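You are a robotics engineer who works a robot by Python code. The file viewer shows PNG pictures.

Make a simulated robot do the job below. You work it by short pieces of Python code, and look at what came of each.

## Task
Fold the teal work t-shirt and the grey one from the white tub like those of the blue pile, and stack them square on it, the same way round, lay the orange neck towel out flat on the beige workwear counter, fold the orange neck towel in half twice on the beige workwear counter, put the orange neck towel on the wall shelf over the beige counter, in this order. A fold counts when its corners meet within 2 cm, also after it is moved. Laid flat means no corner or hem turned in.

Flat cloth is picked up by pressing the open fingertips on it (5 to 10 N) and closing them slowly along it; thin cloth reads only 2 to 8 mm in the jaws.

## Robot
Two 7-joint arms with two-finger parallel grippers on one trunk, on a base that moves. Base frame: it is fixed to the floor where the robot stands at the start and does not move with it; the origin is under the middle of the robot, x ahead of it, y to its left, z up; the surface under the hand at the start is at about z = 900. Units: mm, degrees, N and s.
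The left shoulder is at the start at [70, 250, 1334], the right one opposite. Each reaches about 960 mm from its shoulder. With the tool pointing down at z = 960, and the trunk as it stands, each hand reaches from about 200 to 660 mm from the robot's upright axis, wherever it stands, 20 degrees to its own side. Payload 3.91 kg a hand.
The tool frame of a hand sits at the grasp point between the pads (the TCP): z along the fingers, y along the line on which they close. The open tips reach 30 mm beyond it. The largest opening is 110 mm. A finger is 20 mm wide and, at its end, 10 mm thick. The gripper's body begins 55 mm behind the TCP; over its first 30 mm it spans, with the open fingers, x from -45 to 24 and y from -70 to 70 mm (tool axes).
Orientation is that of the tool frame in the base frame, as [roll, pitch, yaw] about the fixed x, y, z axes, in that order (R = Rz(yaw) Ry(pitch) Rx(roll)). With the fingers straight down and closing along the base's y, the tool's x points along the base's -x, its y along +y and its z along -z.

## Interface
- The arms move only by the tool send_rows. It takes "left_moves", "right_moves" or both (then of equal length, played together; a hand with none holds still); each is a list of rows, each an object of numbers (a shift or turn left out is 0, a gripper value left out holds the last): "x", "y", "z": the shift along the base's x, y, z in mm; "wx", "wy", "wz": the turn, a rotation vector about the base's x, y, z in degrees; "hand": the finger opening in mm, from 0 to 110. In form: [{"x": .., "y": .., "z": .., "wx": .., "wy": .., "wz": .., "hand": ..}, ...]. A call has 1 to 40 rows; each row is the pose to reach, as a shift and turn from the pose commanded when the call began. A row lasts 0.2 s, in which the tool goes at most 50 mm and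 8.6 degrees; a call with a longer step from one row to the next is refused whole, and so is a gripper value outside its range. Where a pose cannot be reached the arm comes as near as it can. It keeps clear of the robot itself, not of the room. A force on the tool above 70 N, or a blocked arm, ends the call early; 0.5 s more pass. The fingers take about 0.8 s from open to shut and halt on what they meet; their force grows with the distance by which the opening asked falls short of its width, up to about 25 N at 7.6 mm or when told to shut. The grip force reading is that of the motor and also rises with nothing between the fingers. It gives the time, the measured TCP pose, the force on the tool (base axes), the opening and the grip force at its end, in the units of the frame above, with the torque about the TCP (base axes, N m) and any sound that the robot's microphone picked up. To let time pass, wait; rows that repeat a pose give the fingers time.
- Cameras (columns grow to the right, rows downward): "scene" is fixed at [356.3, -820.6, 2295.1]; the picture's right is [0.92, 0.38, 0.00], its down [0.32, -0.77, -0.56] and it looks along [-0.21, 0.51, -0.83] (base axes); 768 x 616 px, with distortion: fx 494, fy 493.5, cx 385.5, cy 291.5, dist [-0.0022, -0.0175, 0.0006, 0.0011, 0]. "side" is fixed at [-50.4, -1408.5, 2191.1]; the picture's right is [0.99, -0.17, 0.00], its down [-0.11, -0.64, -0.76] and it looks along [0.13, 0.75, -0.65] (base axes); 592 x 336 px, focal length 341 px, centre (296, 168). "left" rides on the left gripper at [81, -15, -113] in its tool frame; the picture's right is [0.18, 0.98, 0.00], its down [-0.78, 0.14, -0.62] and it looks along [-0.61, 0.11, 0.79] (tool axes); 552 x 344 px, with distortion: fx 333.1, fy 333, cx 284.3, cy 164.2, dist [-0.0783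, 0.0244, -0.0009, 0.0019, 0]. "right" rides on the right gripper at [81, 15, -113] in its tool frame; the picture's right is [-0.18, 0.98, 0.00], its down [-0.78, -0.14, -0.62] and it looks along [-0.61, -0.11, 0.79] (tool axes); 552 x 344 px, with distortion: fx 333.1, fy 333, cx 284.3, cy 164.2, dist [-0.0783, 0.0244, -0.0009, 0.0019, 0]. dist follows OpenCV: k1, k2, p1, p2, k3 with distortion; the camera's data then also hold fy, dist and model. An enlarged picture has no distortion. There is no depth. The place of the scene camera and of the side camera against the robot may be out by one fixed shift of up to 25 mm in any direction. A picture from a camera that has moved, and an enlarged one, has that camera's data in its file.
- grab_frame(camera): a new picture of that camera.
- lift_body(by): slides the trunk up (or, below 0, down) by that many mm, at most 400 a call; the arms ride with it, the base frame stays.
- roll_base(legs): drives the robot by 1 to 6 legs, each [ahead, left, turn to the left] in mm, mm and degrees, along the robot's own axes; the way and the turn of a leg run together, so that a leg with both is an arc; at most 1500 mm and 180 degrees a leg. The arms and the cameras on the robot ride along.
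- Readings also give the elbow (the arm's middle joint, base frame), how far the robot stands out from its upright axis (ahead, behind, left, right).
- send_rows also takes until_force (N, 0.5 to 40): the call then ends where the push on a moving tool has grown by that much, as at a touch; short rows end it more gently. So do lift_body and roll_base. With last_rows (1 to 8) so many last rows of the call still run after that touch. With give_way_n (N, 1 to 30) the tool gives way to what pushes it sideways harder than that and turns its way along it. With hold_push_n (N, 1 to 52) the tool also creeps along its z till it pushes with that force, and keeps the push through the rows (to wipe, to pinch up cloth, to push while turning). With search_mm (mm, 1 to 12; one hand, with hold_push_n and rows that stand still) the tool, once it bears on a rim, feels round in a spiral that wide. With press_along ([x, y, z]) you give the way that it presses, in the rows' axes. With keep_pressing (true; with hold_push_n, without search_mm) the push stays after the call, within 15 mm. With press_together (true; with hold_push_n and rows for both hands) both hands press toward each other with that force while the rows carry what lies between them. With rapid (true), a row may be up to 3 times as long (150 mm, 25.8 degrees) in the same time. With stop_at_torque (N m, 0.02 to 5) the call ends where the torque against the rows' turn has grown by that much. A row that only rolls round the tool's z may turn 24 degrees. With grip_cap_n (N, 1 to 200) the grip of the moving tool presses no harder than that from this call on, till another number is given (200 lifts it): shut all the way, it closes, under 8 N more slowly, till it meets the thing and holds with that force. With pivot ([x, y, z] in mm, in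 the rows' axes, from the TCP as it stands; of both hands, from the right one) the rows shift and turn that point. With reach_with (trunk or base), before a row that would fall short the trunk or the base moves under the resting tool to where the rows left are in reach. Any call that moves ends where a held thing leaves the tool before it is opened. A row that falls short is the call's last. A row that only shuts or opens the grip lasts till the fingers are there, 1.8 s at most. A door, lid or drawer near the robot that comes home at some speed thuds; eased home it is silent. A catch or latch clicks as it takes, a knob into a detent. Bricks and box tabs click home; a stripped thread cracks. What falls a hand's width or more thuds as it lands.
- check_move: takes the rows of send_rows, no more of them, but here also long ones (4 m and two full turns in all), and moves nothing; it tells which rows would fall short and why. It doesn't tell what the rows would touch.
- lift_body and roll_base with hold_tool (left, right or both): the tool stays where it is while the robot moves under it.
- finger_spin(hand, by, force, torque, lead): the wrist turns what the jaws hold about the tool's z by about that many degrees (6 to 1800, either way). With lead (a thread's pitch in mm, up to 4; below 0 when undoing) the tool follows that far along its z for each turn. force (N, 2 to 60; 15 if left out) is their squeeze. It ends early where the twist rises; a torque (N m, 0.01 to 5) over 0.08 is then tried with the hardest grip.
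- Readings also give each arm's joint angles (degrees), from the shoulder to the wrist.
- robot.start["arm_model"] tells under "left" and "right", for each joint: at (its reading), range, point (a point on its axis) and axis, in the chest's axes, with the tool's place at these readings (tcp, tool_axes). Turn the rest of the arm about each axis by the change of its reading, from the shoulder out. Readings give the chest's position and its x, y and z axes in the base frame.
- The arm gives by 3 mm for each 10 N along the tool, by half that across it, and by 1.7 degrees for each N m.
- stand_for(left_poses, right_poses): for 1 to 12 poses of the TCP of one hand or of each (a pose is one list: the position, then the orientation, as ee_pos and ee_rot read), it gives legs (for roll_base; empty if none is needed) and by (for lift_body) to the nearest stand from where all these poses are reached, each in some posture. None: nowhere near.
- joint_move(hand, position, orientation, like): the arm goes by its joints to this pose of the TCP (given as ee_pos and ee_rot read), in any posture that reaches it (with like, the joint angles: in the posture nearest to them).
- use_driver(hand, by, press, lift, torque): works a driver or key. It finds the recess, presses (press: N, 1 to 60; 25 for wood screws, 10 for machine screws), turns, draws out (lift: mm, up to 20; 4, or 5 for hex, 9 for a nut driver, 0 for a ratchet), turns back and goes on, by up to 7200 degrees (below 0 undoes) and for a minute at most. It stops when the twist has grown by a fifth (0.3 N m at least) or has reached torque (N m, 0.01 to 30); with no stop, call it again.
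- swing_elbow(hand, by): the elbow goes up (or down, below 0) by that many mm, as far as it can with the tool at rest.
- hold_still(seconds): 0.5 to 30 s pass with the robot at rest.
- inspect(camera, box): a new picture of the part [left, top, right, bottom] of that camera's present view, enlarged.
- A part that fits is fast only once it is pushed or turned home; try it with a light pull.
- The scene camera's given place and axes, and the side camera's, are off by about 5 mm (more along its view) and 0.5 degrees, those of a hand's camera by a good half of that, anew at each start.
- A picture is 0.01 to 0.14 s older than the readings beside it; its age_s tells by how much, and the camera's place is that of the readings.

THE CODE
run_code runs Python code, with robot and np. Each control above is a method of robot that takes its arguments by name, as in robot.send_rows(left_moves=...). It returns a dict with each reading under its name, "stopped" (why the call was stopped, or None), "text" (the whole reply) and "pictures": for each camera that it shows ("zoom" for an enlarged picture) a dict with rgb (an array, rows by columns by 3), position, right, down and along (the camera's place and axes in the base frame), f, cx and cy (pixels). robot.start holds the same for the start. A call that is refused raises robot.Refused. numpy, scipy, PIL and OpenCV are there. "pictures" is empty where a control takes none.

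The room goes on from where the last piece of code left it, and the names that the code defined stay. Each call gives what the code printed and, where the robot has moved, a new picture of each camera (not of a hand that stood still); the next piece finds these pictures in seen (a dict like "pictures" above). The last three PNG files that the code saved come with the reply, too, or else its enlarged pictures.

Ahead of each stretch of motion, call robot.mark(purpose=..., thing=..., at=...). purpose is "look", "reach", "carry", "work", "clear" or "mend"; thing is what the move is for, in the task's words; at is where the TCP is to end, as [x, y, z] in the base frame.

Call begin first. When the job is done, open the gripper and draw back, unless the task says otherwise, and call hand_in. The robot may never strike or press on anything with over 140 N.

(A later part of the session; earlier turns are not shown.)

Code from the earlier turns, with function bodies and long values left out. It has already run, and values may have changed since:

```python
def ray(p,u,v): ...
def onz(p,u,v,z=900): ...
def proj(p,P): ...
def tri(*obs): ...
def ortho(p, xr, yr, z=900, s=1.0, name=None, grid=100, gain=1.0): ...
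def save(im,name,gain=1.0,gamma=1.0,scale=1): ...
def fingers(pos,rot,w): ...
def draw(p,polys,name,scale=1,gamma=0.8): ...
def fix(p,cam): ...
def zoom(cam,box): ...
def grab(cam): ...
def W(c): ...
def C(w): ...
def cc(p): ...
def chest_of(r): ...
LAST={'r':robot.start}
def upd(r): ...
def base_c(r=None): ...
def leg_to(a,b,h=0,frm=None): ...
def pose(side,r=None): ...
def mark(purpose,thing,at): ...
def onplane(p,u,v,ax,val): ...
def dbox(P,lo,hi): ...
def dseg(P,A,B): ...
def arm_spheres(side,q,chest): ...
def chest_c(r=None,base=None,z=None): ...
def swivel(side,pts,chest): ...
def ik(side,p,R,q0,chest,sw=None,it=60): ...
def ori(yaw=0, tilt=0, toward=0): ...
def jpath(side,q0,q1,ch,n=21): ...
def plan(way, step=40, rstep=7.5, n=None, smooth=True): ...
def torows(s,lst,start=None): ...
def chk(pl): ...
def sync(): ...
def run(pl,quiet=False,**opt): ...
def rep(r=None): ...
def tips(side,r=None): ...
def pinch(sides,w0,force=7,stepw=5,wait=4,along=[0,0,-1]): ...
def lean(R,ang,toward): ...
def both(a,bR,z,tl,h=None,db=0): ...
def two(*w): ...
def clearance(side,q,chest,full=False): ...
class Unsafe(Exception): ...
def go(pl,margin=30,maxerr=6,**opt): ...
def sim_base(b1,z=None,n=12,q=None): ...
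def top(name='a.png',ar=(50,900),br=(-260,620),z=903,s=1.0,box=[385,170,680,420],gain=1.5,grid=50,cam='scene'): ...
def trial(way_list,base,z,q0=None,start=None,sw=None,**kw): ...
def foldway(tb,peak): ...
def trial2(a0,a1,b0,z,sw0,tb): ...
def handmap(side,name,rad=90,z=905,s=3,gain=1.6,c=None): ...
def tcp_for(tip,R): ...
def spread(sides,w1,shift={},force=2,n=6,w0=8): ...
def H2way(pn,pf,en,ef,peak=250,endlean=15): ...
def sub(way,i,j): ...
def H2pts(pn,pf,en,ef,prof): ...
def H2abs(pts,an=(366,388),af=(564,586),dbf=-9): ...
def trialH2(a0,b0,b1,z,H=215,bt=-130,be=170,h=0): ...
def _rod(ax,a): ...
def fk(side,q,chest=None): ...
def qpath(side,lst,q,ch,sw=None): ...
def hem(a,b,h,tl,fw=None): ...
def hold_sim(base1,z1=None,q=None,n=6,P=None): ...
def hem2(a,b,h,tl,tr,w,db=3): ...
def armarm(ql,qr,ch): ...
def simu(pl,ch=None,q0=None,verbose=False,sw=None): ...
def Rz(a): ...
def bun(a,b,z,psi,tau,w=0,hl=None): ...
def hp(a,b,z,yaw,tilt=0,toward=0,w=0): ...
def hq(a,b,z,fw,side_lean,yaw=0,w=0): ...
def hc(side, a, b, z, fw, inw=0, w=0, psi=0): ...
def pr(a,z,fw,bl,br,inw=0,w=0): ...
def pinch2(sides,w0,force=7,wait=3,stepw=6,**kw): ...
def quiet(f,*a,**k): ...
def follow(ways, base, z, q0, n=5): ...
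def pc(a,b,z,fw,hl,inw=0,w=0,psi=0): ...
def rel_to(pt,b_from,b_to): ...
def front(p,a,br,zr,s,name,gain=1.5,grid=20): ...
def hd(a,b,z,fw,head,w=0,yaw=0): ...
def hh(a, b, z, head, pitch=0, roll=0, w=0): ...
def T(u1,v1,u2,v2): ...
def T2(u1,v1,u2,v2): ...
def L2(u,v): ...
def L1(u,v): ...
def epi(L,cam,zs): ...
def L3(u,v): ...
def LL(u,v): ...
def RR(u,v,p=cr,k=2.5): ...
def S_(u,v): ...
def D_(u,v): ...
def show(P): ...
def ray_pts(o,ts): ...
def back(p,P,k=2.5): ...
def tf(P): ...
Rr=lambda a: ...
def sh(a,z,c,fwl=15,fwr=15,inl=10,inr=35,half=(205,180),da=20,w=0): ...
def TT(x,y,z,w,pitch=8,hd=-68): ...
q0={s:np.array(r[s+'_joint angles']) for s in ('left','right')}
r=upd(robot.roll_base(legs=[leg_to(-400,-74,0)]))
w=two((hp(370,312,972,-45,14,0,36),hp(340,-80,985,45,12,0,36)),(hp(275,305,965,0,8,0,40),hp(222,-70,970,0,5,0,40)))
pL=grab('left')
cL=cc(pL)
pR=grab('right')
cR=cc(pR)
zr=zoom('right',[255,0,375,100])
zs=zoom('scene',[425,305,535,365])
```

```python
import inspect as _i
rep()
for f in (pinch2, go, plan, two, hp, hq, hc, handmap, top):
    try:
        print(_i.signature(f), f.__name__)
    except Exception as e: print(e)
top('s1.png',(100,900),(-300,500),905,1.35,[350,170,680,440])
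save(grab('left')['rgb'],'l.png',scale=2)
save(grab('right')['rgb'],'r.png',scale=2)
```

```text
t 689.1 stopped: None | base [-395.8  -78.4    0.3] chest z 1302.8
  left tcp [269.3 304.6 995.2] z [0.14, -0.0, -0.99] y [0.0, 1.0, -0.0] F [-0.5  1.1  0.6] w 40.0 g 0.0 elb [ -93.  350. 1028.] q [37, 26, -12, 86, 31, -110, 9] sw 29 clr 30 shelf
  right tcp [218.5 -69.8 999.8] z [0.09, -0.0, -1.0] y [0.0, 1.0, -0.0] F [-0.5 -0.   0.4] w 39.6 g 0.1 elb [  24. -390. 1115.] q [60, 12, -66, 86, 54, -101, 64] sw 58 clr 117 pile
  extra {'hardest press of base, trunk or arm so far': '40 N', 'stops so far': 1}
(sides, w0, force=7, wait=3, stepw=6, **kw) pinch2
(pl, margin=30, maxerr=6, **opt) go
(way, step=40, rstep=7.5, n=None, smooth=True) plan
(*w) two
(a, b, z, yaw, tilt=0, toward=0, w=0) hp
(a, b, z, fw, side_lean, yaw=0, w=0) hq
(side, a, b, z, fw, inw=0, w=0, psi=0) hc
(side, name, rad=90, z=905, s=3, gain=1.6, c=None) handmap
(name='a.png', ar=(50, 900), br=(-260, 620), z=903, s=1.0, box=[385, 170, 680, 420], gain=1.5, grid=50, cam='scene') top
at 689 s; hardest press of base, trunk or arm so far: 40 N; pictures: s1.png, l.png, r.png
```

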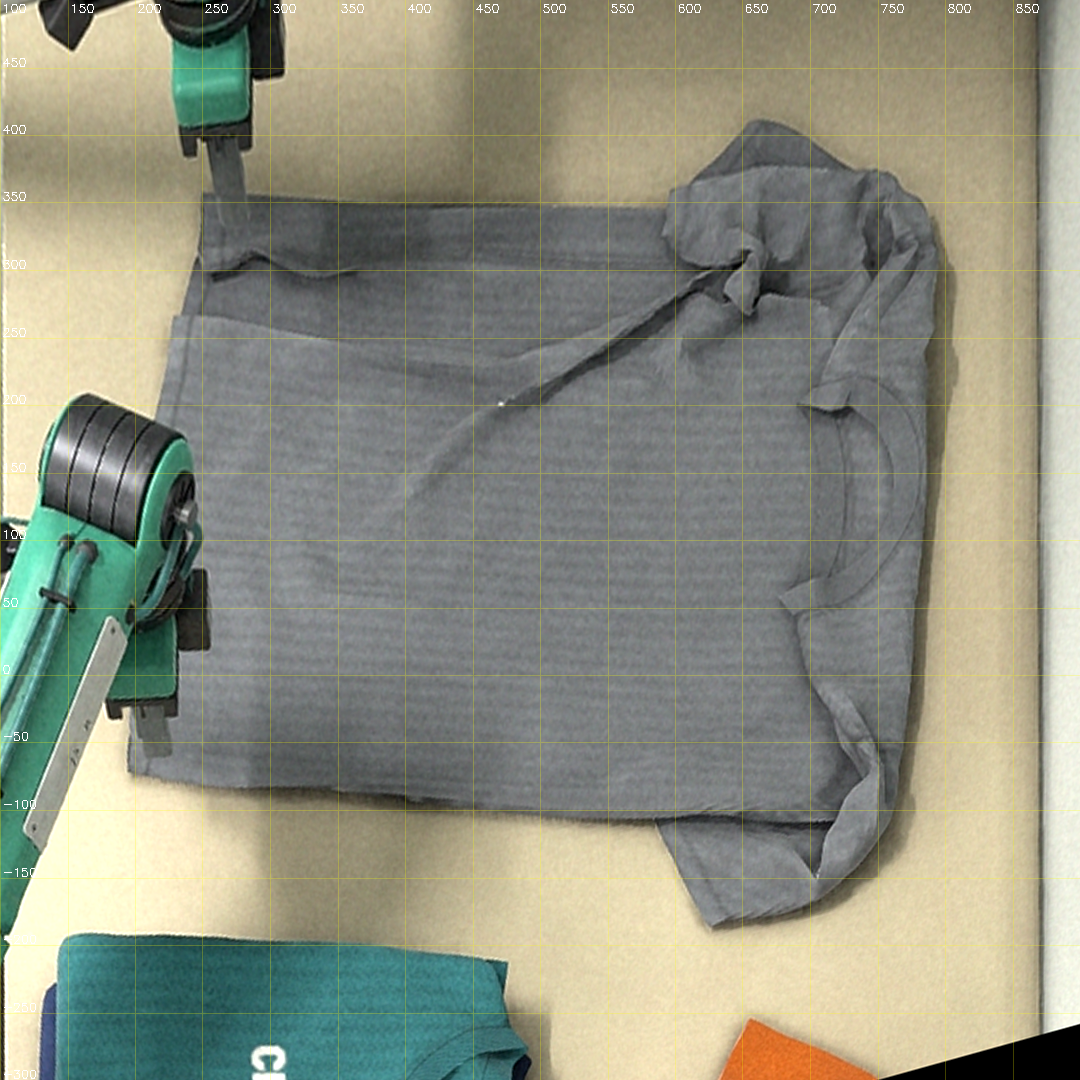

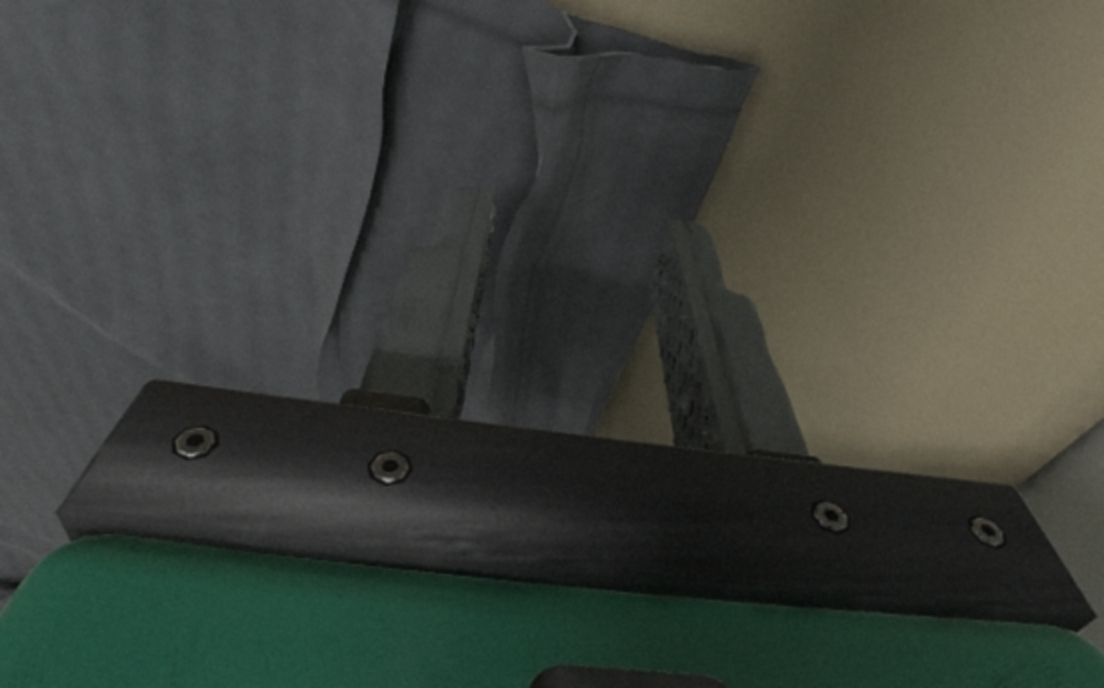

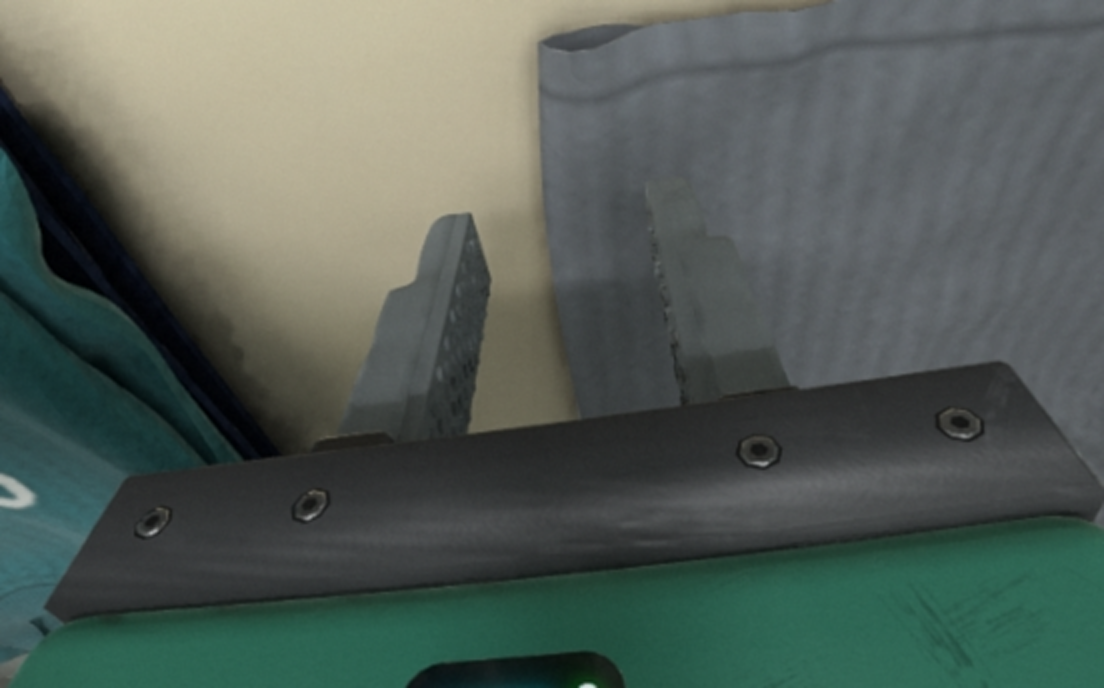

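```python
import dis, io
s=io.StringIO(); dis.dis(pinch2,file=s); 
txt=s.getvalue()
print(' '.join([l.split('(')[-1].rstrip(')') for l in txt.splitlines() if '(' in l and ('LOAD' in l or 'STORE' in l)]))
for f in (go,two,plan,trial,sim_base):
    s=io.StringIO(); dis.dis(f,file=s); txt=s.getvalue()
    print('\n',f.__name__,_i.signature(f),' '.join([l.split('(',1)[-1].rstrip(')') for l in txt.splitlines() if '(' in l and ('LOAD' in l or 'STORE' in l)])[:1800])
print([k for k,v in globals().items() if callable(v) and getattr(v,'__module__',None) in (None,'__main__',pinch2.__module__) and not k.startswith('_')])
```

```text
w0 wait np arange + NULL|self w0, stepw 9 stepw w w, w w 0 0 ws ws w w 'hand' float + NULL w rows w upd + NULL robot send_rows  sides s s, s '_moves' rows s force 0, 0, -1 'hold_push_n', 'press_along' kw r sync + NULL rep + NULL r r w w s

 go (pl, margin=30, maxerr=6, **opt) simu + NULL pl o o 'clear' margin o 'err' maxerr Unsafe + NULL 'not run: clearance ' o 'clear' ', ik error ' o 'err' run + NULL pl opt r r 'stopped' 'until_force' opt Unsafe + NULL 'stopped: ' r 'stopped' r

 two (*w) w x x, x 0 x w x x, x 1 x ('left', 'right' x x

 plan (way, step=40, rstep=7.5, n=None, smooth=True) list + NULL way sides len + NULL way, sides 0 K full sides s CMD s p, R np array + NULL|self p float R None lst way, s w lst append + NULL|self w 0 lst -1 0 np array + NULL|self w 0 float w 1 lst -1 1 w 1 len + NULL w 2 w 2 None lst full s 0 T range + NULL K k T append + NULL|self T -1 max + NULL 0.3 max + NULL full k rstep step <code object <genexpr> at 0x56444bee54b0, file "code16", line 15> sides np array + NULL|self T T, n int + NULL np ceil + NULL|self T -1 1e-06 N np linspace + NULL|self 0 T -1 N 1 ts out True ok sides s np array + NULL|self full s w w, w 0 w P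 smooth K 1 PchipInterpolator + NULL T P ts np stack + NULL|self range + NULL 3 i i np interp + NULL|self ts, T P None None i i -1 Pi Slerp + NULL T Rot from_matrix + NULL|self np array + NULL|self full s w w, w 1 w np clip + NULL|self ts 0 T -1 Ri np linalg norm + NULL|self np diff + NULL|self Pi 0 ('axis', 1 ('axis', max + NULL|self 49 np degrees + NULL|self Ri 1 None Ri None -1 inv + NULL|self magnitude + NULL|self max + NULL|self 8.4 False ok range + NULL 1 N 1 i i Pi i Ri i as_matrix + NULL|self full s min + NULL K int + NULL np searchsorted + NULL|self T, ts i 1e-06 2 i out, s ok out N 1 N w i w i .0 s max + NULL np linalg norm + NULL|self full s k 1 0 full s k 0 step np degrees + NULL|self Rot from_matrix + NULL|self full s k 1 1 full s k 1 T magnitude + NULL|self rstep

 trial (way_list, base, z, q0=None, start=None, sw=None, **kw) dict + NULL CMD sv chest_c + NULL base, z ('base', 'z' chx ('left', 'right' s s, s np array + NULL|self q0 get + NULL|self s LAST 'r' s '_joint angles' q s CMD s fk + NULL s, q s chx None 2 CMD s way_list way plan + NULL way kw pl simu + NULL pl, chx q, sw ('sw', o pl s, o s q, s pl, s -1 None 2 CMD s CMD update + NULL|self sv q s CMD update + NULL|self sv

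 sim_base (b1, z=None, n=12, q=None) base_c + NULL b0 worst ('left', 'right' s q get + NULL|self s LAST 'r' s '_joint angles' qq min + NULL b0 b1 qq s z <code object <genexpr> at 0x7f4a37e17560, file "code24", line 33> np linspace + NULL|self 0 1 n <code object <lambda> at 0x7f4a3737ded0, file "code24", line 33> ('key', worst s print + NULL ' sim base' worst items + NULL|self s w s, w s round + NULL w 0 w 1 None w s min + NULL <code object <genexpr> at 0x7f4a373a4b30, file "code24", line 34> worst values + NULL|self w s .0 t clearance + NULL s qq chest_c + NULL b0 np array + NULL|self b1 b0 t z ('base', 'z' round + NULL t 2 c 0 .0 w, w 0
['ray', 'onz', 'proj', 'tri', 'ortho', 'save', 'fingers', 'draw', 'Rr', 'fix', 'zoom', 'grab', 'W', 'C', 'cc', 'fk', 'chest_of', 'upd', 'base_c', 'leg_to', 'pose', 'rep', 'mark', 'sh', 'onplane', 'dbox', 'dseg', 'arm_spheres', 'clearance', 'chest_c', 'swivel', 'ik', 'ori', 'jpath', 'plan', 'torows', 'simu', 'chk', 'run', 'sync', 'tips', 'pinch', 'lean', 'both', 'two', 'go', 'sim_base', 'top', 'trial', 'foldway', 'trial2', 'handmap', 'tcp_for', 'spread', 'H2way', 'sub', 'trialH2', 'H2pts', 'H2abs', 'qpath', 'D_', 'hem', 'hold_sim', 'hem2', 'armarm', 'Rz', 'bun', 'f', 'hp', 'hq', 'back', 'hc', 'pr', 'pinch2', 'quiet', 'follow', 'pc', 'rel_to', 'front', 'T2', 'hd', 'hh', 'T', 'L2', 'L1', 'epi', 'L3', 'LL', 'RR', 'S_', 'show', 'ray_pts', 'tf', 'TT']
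at 689 s; hardest press of base, trunk or arm so far: 40 N; pictures: none, as the robot has not moved
```

```python
mark('reach','grey t-shirt',(266,308,902))
pl=plan(two((hp(267,308,916,0,8,0,32),hp(213,-66,916,0,5,0,32))),step=30)
r=go(pl,margin=25)
pl=plan(two((hp(267,308,899,0,8,0,32),hp(213,-66,899,0,5,0,32))),n=4)
r=go(pl,margin=25,until_force=3)
r=pinch2(['left','right'],32,force=4.5,wait=2)
save(grab('left')['rgb'],'l.png',scale=2)
save(grab('right')['rgb'],'r.png',scale=2)
```

```text
sim left 2 rows; clear (55, 'shelf', 14, 0) err 0 q [33, 26, -12, 84, 30, -104, 8] elb [-111.  350. 1011.] sw 30
 sim right 2 rows; clear (80, 'counter', 17, 1) err 0 q [57, 12, -68, 84, 51, -96, 63] elb [  13. -386. 1092.] sw 58
t 690.1 stopped: None | base [-395.8  -78.4    0.3] chest z 1302.8
  left tcp [262.5 307.6 945.6] z [0.14, 0.0, -0.99] y [-0.0, 1.0, -0.0] F [-0.4  0.7  0.4] w 31.8 g 0.1 elb [-115.  350. 1011.] q [33, 26, -12, 85, 30, -104, 8] sw 30 clr 77 shelf
  right tcp [209.8 -66.4 946.7] z [0.08, 0.0, -1.0] y [-0.01, 1.0, 0.0] F [-0.8  0.3  0.6] w 31.8 g 0.0 elb [  10. -389. 1091.] q [56, 12, -68, 85, 51, -97, 62] sw 58 clr 83 counter
  extra {'hardest press of base, trunk or arm so far': '40 N', 'stops so far': 1}
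 sim left 4 rows; clear (63, 'counter', 18, 3) err 0 q [32, 26, -13, 83, 29, -102, 8] elb [-115.  348. 1007.] sw 30
 sim right 4 rows; clear (63, 'counter', 17, 3) err 0 q [55, 12, -68, 83, 50, -95, 62] elb [   8. -385. 1084.] sw 58
t 691.5 stopped: stopped in row 4 (right hand): the force on the tool changed by as much as was asked; the commanded pose now lies on the row's line, as far along as the tool got | base [-395.8  -78.4    0.3] chest z 1302.7
  left tcp [262.7 308.1 935.1] z [0.14, 0.0, -0.99] y [-0.0, 1.0, -0.0] F [-0.6  0.7  0.7] w 32.2 g 0.4 elb [-118.  348. 1008.] q [32, 26, -12, 84, 29, -103, 8] sw 30 clr 72 counter
  right tcp [210.8 -65.2 935.7] z [0.08, -0.01, -1.0] y [0.0, 1.0, -0.01] F [-0.5  0.3  1.5] w 31.8 g 0.0 elb [   9. -386. 1087.] q [56, 12, -68, 84, 50, -96, 62] sw 58 clr 73 counter
  extra {'hardest press of base, trunk or arm so far': '40 N', 'stops so far': 1, 'stopped in row 4 (right hand)': "the force on the tool changed by as much as was asked; the commanded pose now lies on the row's line, as far along as the tool got"}
t 693.9 stopped: None | base [-395.8  -78.4    0.3] chest z 1302.8
  left tcp [262.8 308.  933.7] z [0.14, -0.0, -0.99] y [0.01, 1.0, -0.0] F [-0.7 -0.1  4.7] w 3.0 g 25.3 elb [-117.  349. 1009.] q [32, 26, -12, 84, 30, -103, 8] sw 30 clr 70 counter
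  right tcp [209.6 -66.  935.3] z [0.09, -0.0, -1.0] y [0.0, 1.0, -0.0] F [-0.4  0.8  4.9] w 2.6 g 25.3 elb [   7. -387. 1086.] q [56, 12, -68, 84, 50, -96, 62] sw 58 clr 72 counter
  extra {'left_mean force': [-0.75, 0.15, 3.5], 'right_mean force': [-0.31, 0.75, 4.32], 'hardest press of base, trunk or arm so far': '40 N', 'stops so far': 1}
at 694 s; hardest press of base, trunk or arm so far: 40 N; pictures: scene, right, left, side, l.png, r.png
```

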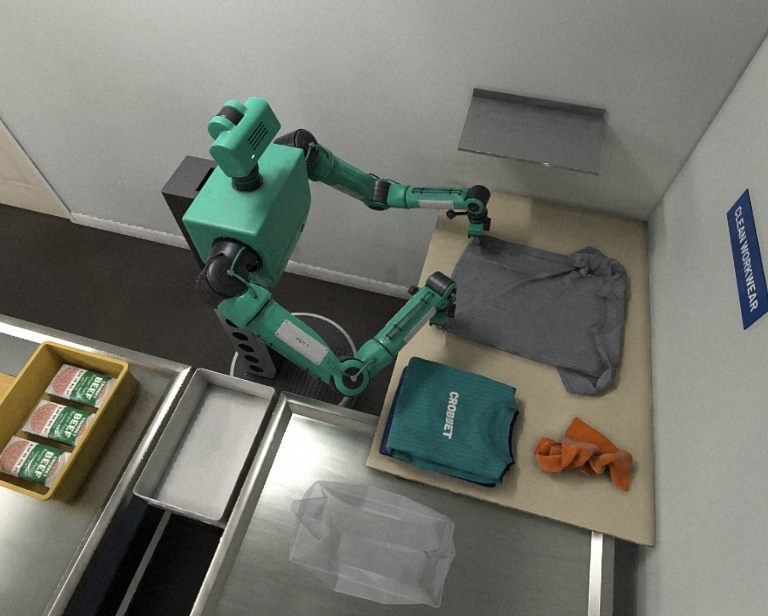

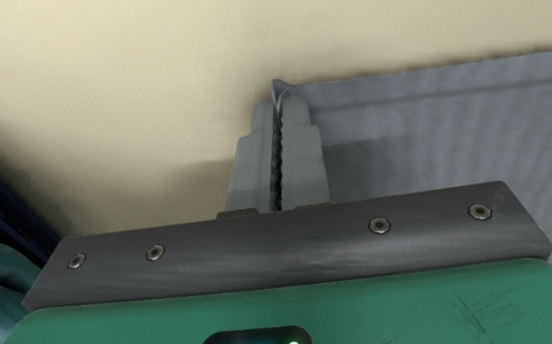

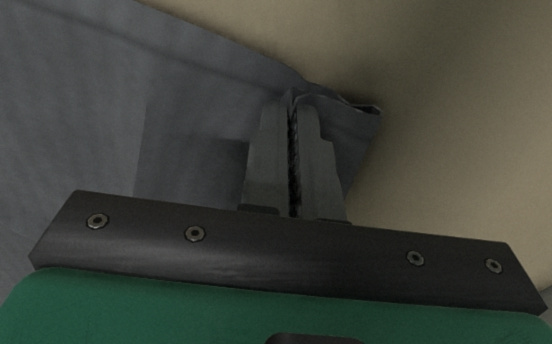

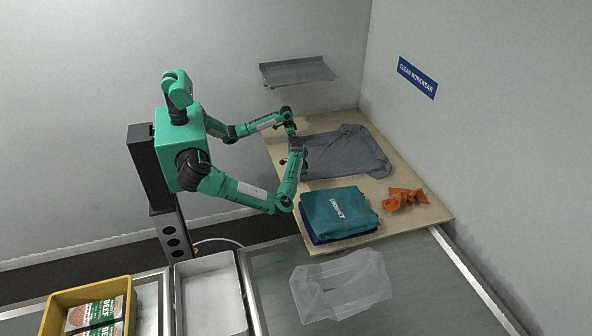

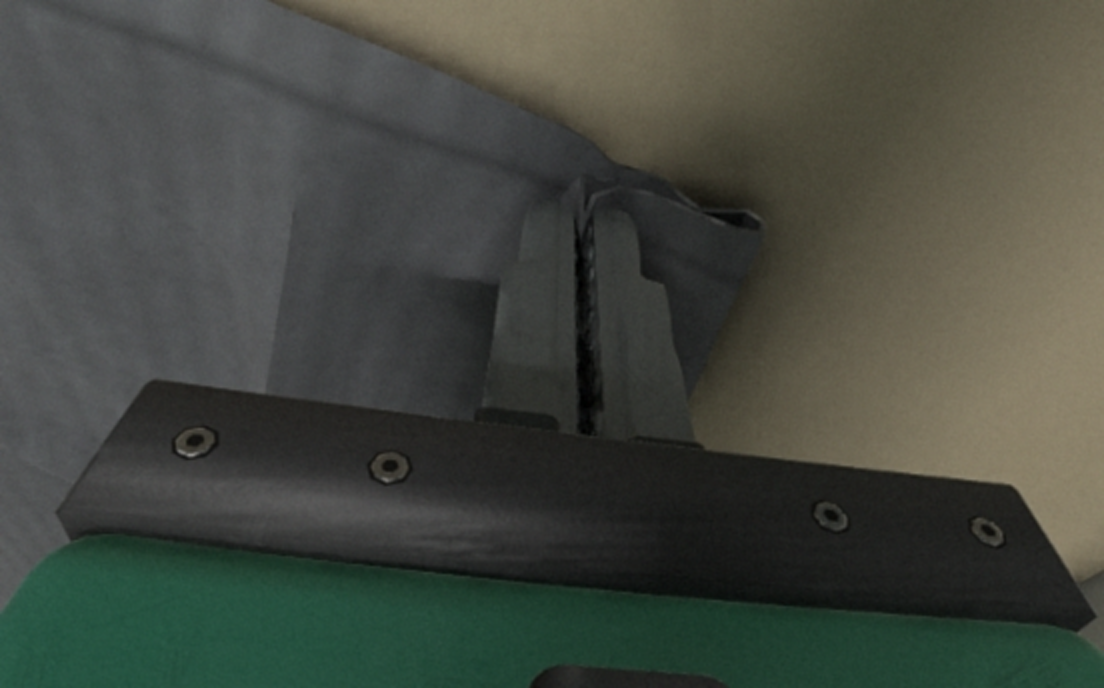

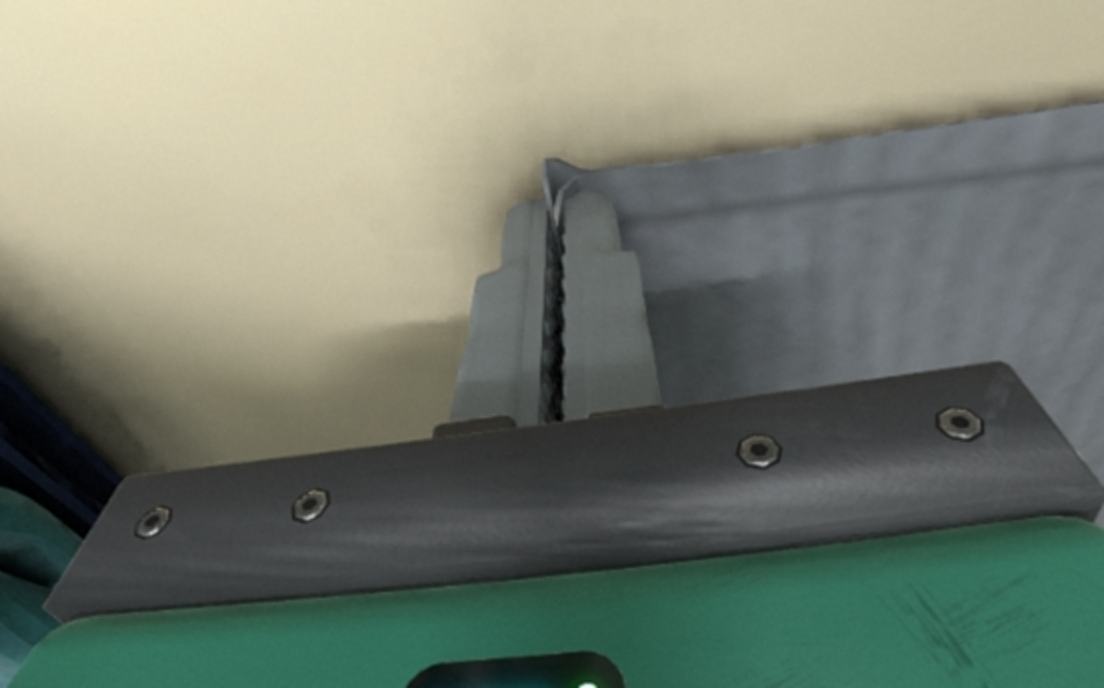

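```python
mark('work','grey t-shirt',(170,350,950))
pl=plan(two((hp(262,310,935,0,8,0,0),hp(211,-68,935,0,5,0,0)),(hp(228,332,962,0,6,0,0),hp(200,-92,962,0,4,0,0))),step=22)
r=go(pl,margin=25)
top('s1.png',(100,900),(-300,500),905,1.35,[350,170,680,440])
save(grab('left')['rgb'],'l.png',scale=2)
save(grab('right')['rgb'],'r.png',scale=2)
```

```text
sim left 4 rows; clear (30, 'shelf', 14, 3) err 0 q [32, 30, -9, 92, 33, -113, 9] elb [-125.  374. 1017.] sw 31
 sim right 4 rows; clear (90, 'counter', 17, 0) err 0 q [58, 16, -65, 91, 55, -102, 64] elb [  13. -411. 1103.] sw 58
t 695.8 stopped: None | base [-395.8  -78.4    0.3] chest z 1302.2
  left tcp [225.1 332.6 990.6] z [0.11, 0.01, -0.99] y [-0.0, 1.0, 0.01] F [-0.2 -0.4 -0.1] w 3.0 g 24.8 elb [-130.  388. 1026.] q [32, 32, -11, 93, 37, -111, 12] sw 34 clr 30 shelf
  right tcp [198.6 -91.6 990.3] z [0.07, -0.0, -1.0] y [0.0, 1.0, -0.0] F [ 0.   0.9 -0.2] w 2.6 g 25.4 elb [  11. -412. 1100.] q [58, 16, -64, 91, 54, -103, 64] sw 57 clr 98 pile
  extra {'hardest press of base, trunk or arm so far': '40 N', 'stops so far': 1}
at 696 s; hardest press of base, trunk or arm so far: 40 N; pictures: scene, right, left, side, s1.png, l.png, r.png
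```

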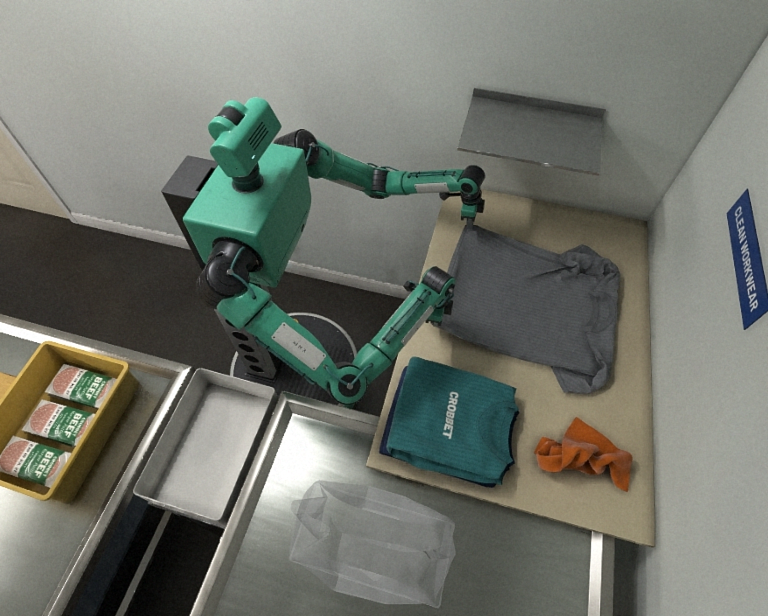

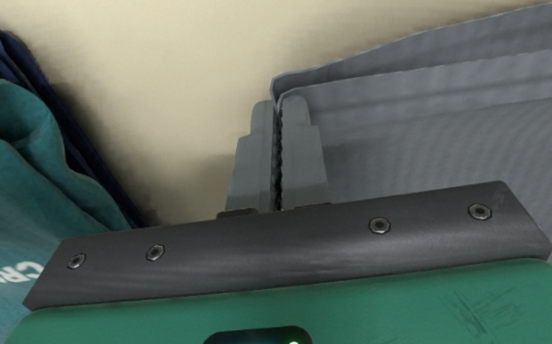

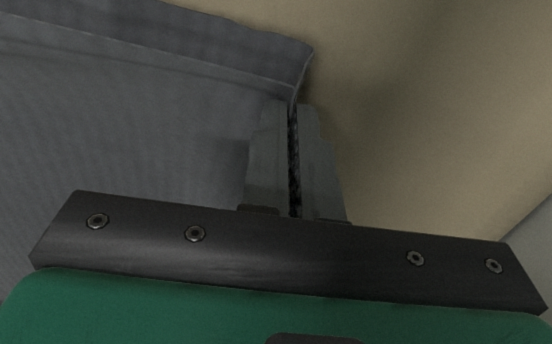

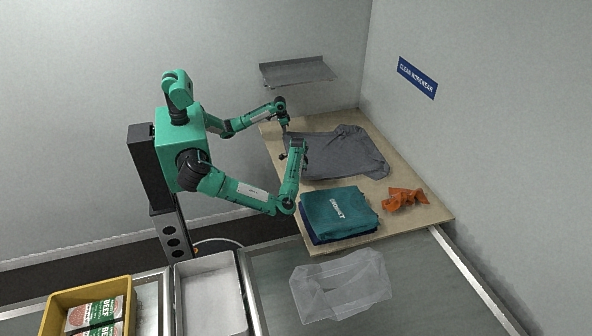

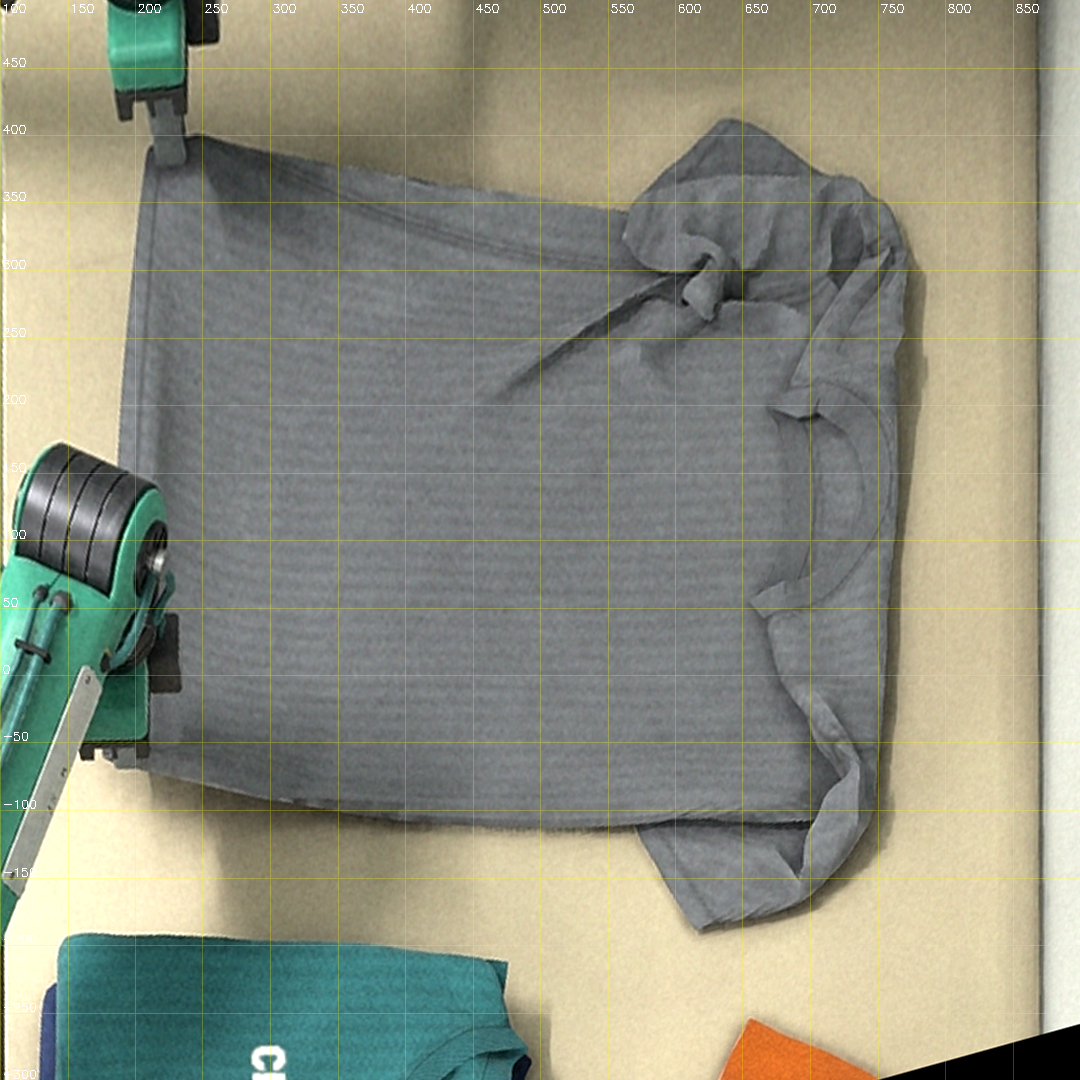

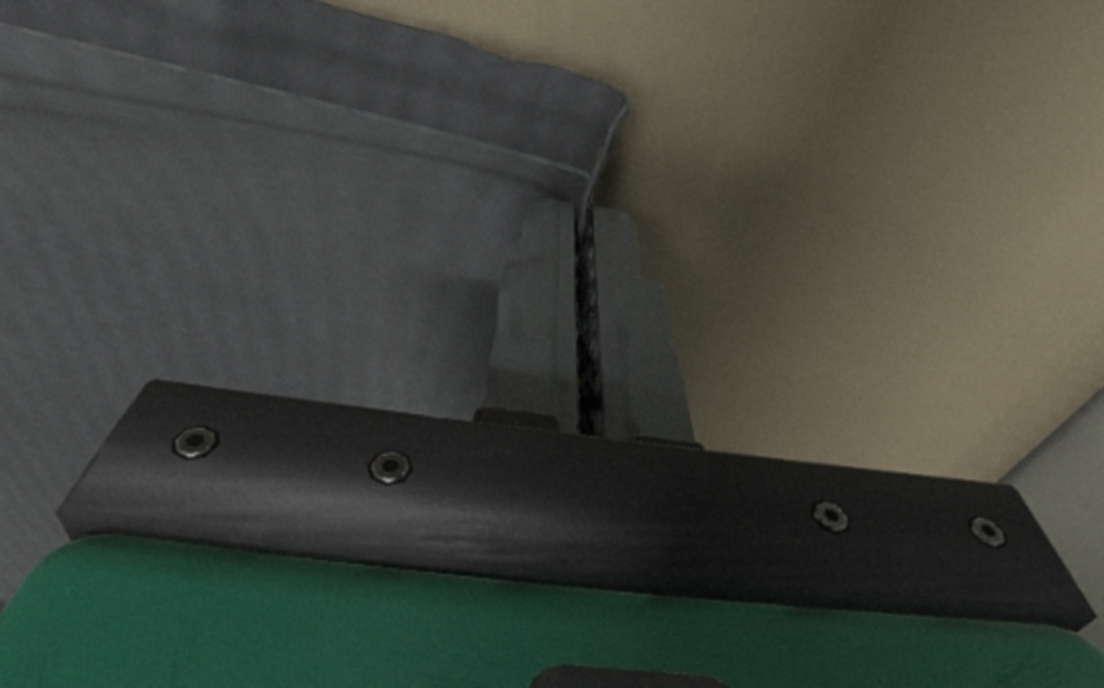

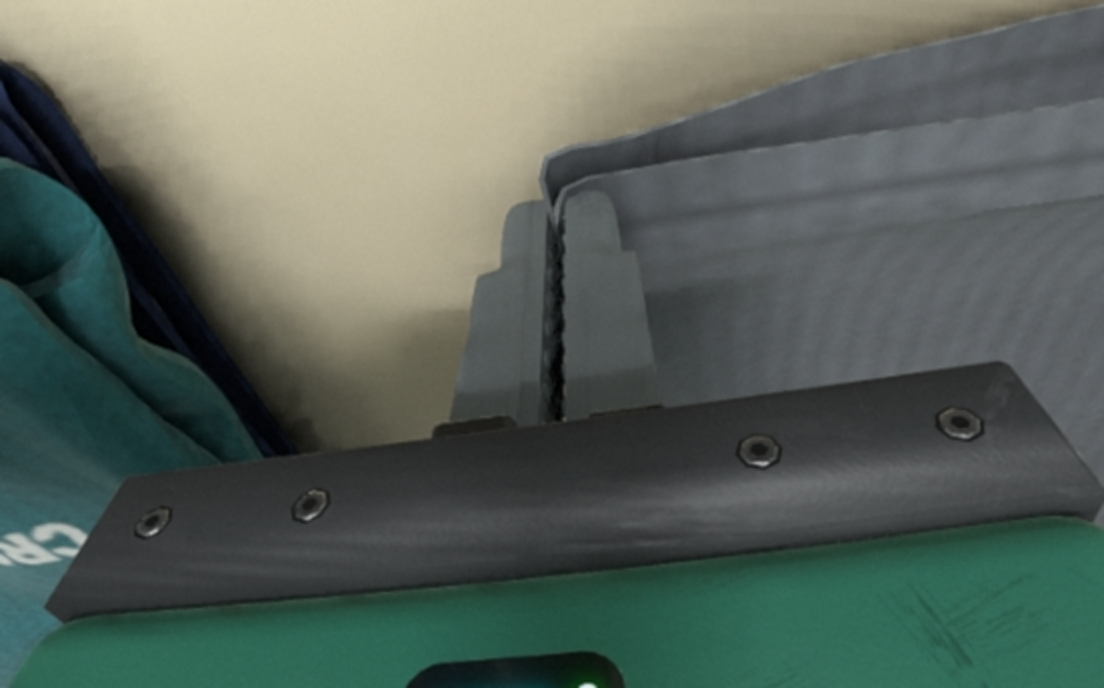

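```python
p=zoom('left',[230,10,350,130]); save(p['rgb'],'l.png',gain=2.6)
p=zoom('right',[230,20,370,130]); save(p['rgb'],'r.png',gain=1.7)
p=zoom('side',[265,110,345,190]); save(p['rgb'],'s.png',gain=1.6)
r=upd(robot.hold_still(seconds=0.6)); rep()
```

```text
t 696.7 stopped: None | base [-395.8  -78.4    0.3] chest z 1302.2
  left tcp [225.  332.6 990.6] z [0.11, 0.01, -0.99] y [-0.0, 1.0, 0.01] F [-0.2 -0.4 -0.1] w 3.0 g 25.0 elb [-130.  388. 1026.] q [32, 32, -11, 93, 37, -111, 12] sw 34 clr 30 shelf
  right tcp [198.5 -91.6 990.3] z [0.07, -0.0, -1.0] y [0.0, 1.0, -0.0] F [-0.1  0.9  0.1] w 2.6 g 25.0 elb [  11. -412. 1100.] q [58, 16, -64, 91, 54, -103, 64] sw 57 clr 98 pile
  extra {'left_mean force': [-0.17, -0.41, -0.04], 'right_mean force': [-0.2, 1.09, 0.04], 'hardest press of base, trunk or arm so far': '40 N', 'stops so far': 1}
at 697 s; hardest press of base, trunk or arm so far: 40 N; pictures: scene, side, l.png, r.png, s.png
```

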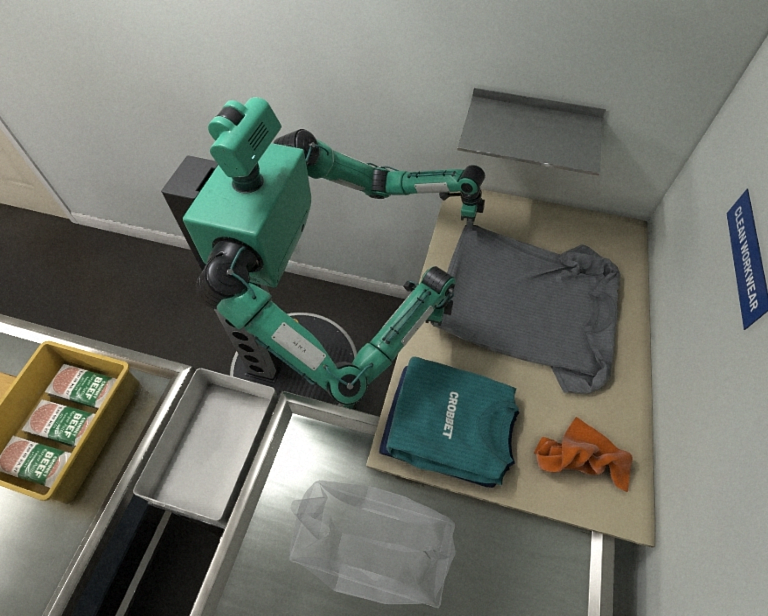

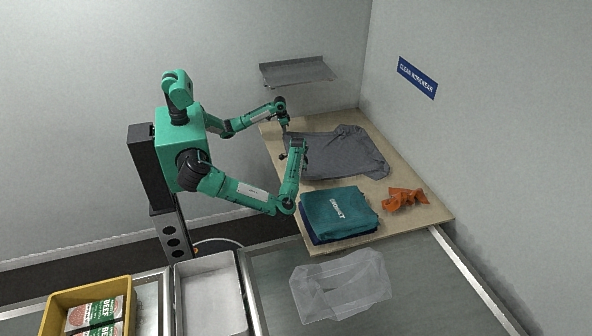

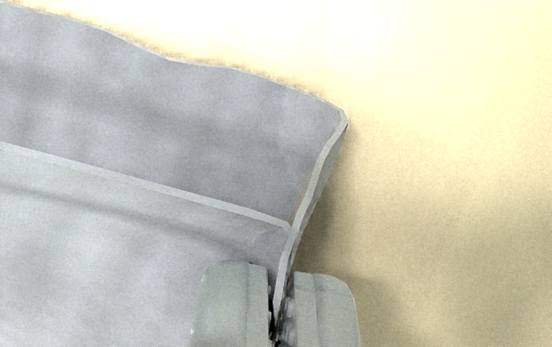

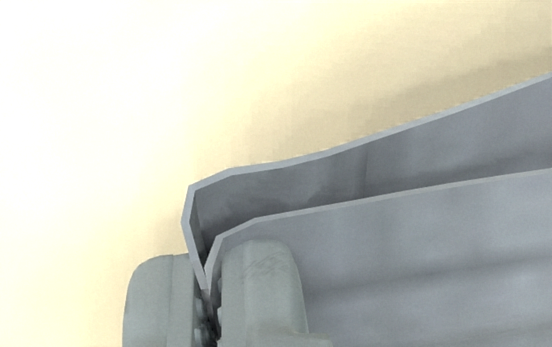

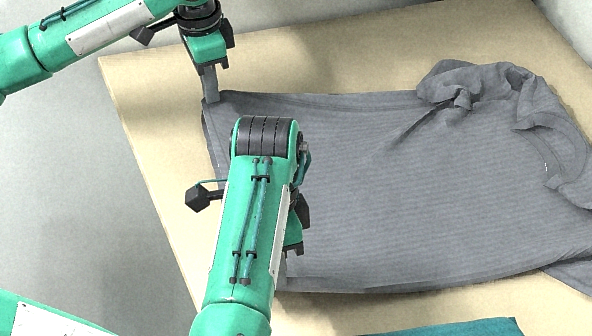

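```python
for aa in (140,152):
    print('aa',aa)
    way=two((hp(185,326,958,0,3,0,0),hp(172,-100,958,0,2,0,0)),(hp(aa,322,955,0,0,0,0),hp(aa,-106,955,0,0,0,0)))
    pl=plan(way,step=25); o=simu(pl)
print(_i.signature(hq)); show(hq(140,200,950,0,16)); show(hq(140,200,950,0,-16))
```

```text
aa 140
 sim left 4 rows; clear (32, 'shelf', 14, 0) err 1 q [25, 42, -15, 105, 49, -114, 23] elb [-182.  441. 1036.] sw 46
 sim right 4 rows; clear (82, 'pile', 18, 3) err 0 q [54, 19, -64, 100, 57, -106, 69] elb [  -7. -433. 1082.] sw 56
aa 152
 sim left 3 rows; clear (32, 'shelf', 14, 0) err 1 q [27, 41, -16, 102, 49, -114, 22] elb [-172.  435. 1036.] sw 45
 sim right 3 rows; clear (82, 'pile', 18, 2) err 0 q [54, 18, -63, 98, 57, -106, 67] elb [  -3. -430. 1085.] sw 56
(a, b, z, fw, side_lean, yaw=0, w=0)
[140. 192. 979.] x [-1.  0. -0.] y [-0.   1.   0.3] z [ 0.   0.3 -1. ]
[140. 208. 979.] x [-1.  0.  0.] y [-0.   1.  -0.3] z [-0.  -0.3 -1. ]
at 697 s; hardest press of base, trunk or arm so far: 40 N; pictures: none, as the robot has not moved
```

```python
mark('work','grey t-shirt',(143,322,952))
way=two((hp(185,326,956,0,3,0,0),hp(174,-100,956,0,2,0,0)),(hp(145,322,950,0,0,0,0),hp(142,-106,950,0,0,0,0)))
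r=go(plan(way,step=18),margin=25)
top('s1.png',(100,900),(-300,500),905,1.35,[350,170,680,440])
save(grab('left')['rgb'],'l.png',scale=2,gain=1.5)
save(grab('right')['rgb'],'r.png',scale=2)
```

```text
sim left 5 rows; clear (33, 'shelf', 14, 0) err 0 q [25, 41, -15, 103, 48, -114, 22] elb [-180.  435. 1032.] sw 45
 sim right 5 rows; clear (79, 'pile', 18, 4) err 0 q [53, 19, -64, 99, 57, -106, 68] elb [  -7. -433. 1081.] sw 56
t 698.9 stopped: None | base [-395.8  -78.4    0.3] chest z 1303.4
  left tcp [145.4 321.5 978.7] z [-0.0, -0.0, -1.0] y [-0.0, 1.0, -0.0] F [-0.6 -0.4  0.3] w 3.0 g 24.9 elb [-184.  467. 1070.] q [28, 48, -24, 104, 56, -108, 27] sw 55 clr 40 shelf
  right tcp [ 142.  -105.7  980.2] z [0.0, -0.0, -1.0] y [-0.0, 1.0, -0.0] F [-0.5  1.   0.1] w 2.6 g 25.7 elb [   3. -446. 1105.] q [58, 20, -69, 100, 61, -102, 71] sw 62 clr 82 pile
  extra {'hardest press of base, trunk or arm so far': '40 N', 'stops so far': 1}
at 699 s; hardest press of base, trunk or arm so far: 40 N; pictures: scene, right, left, side, s1.png, l.png, r.png
```

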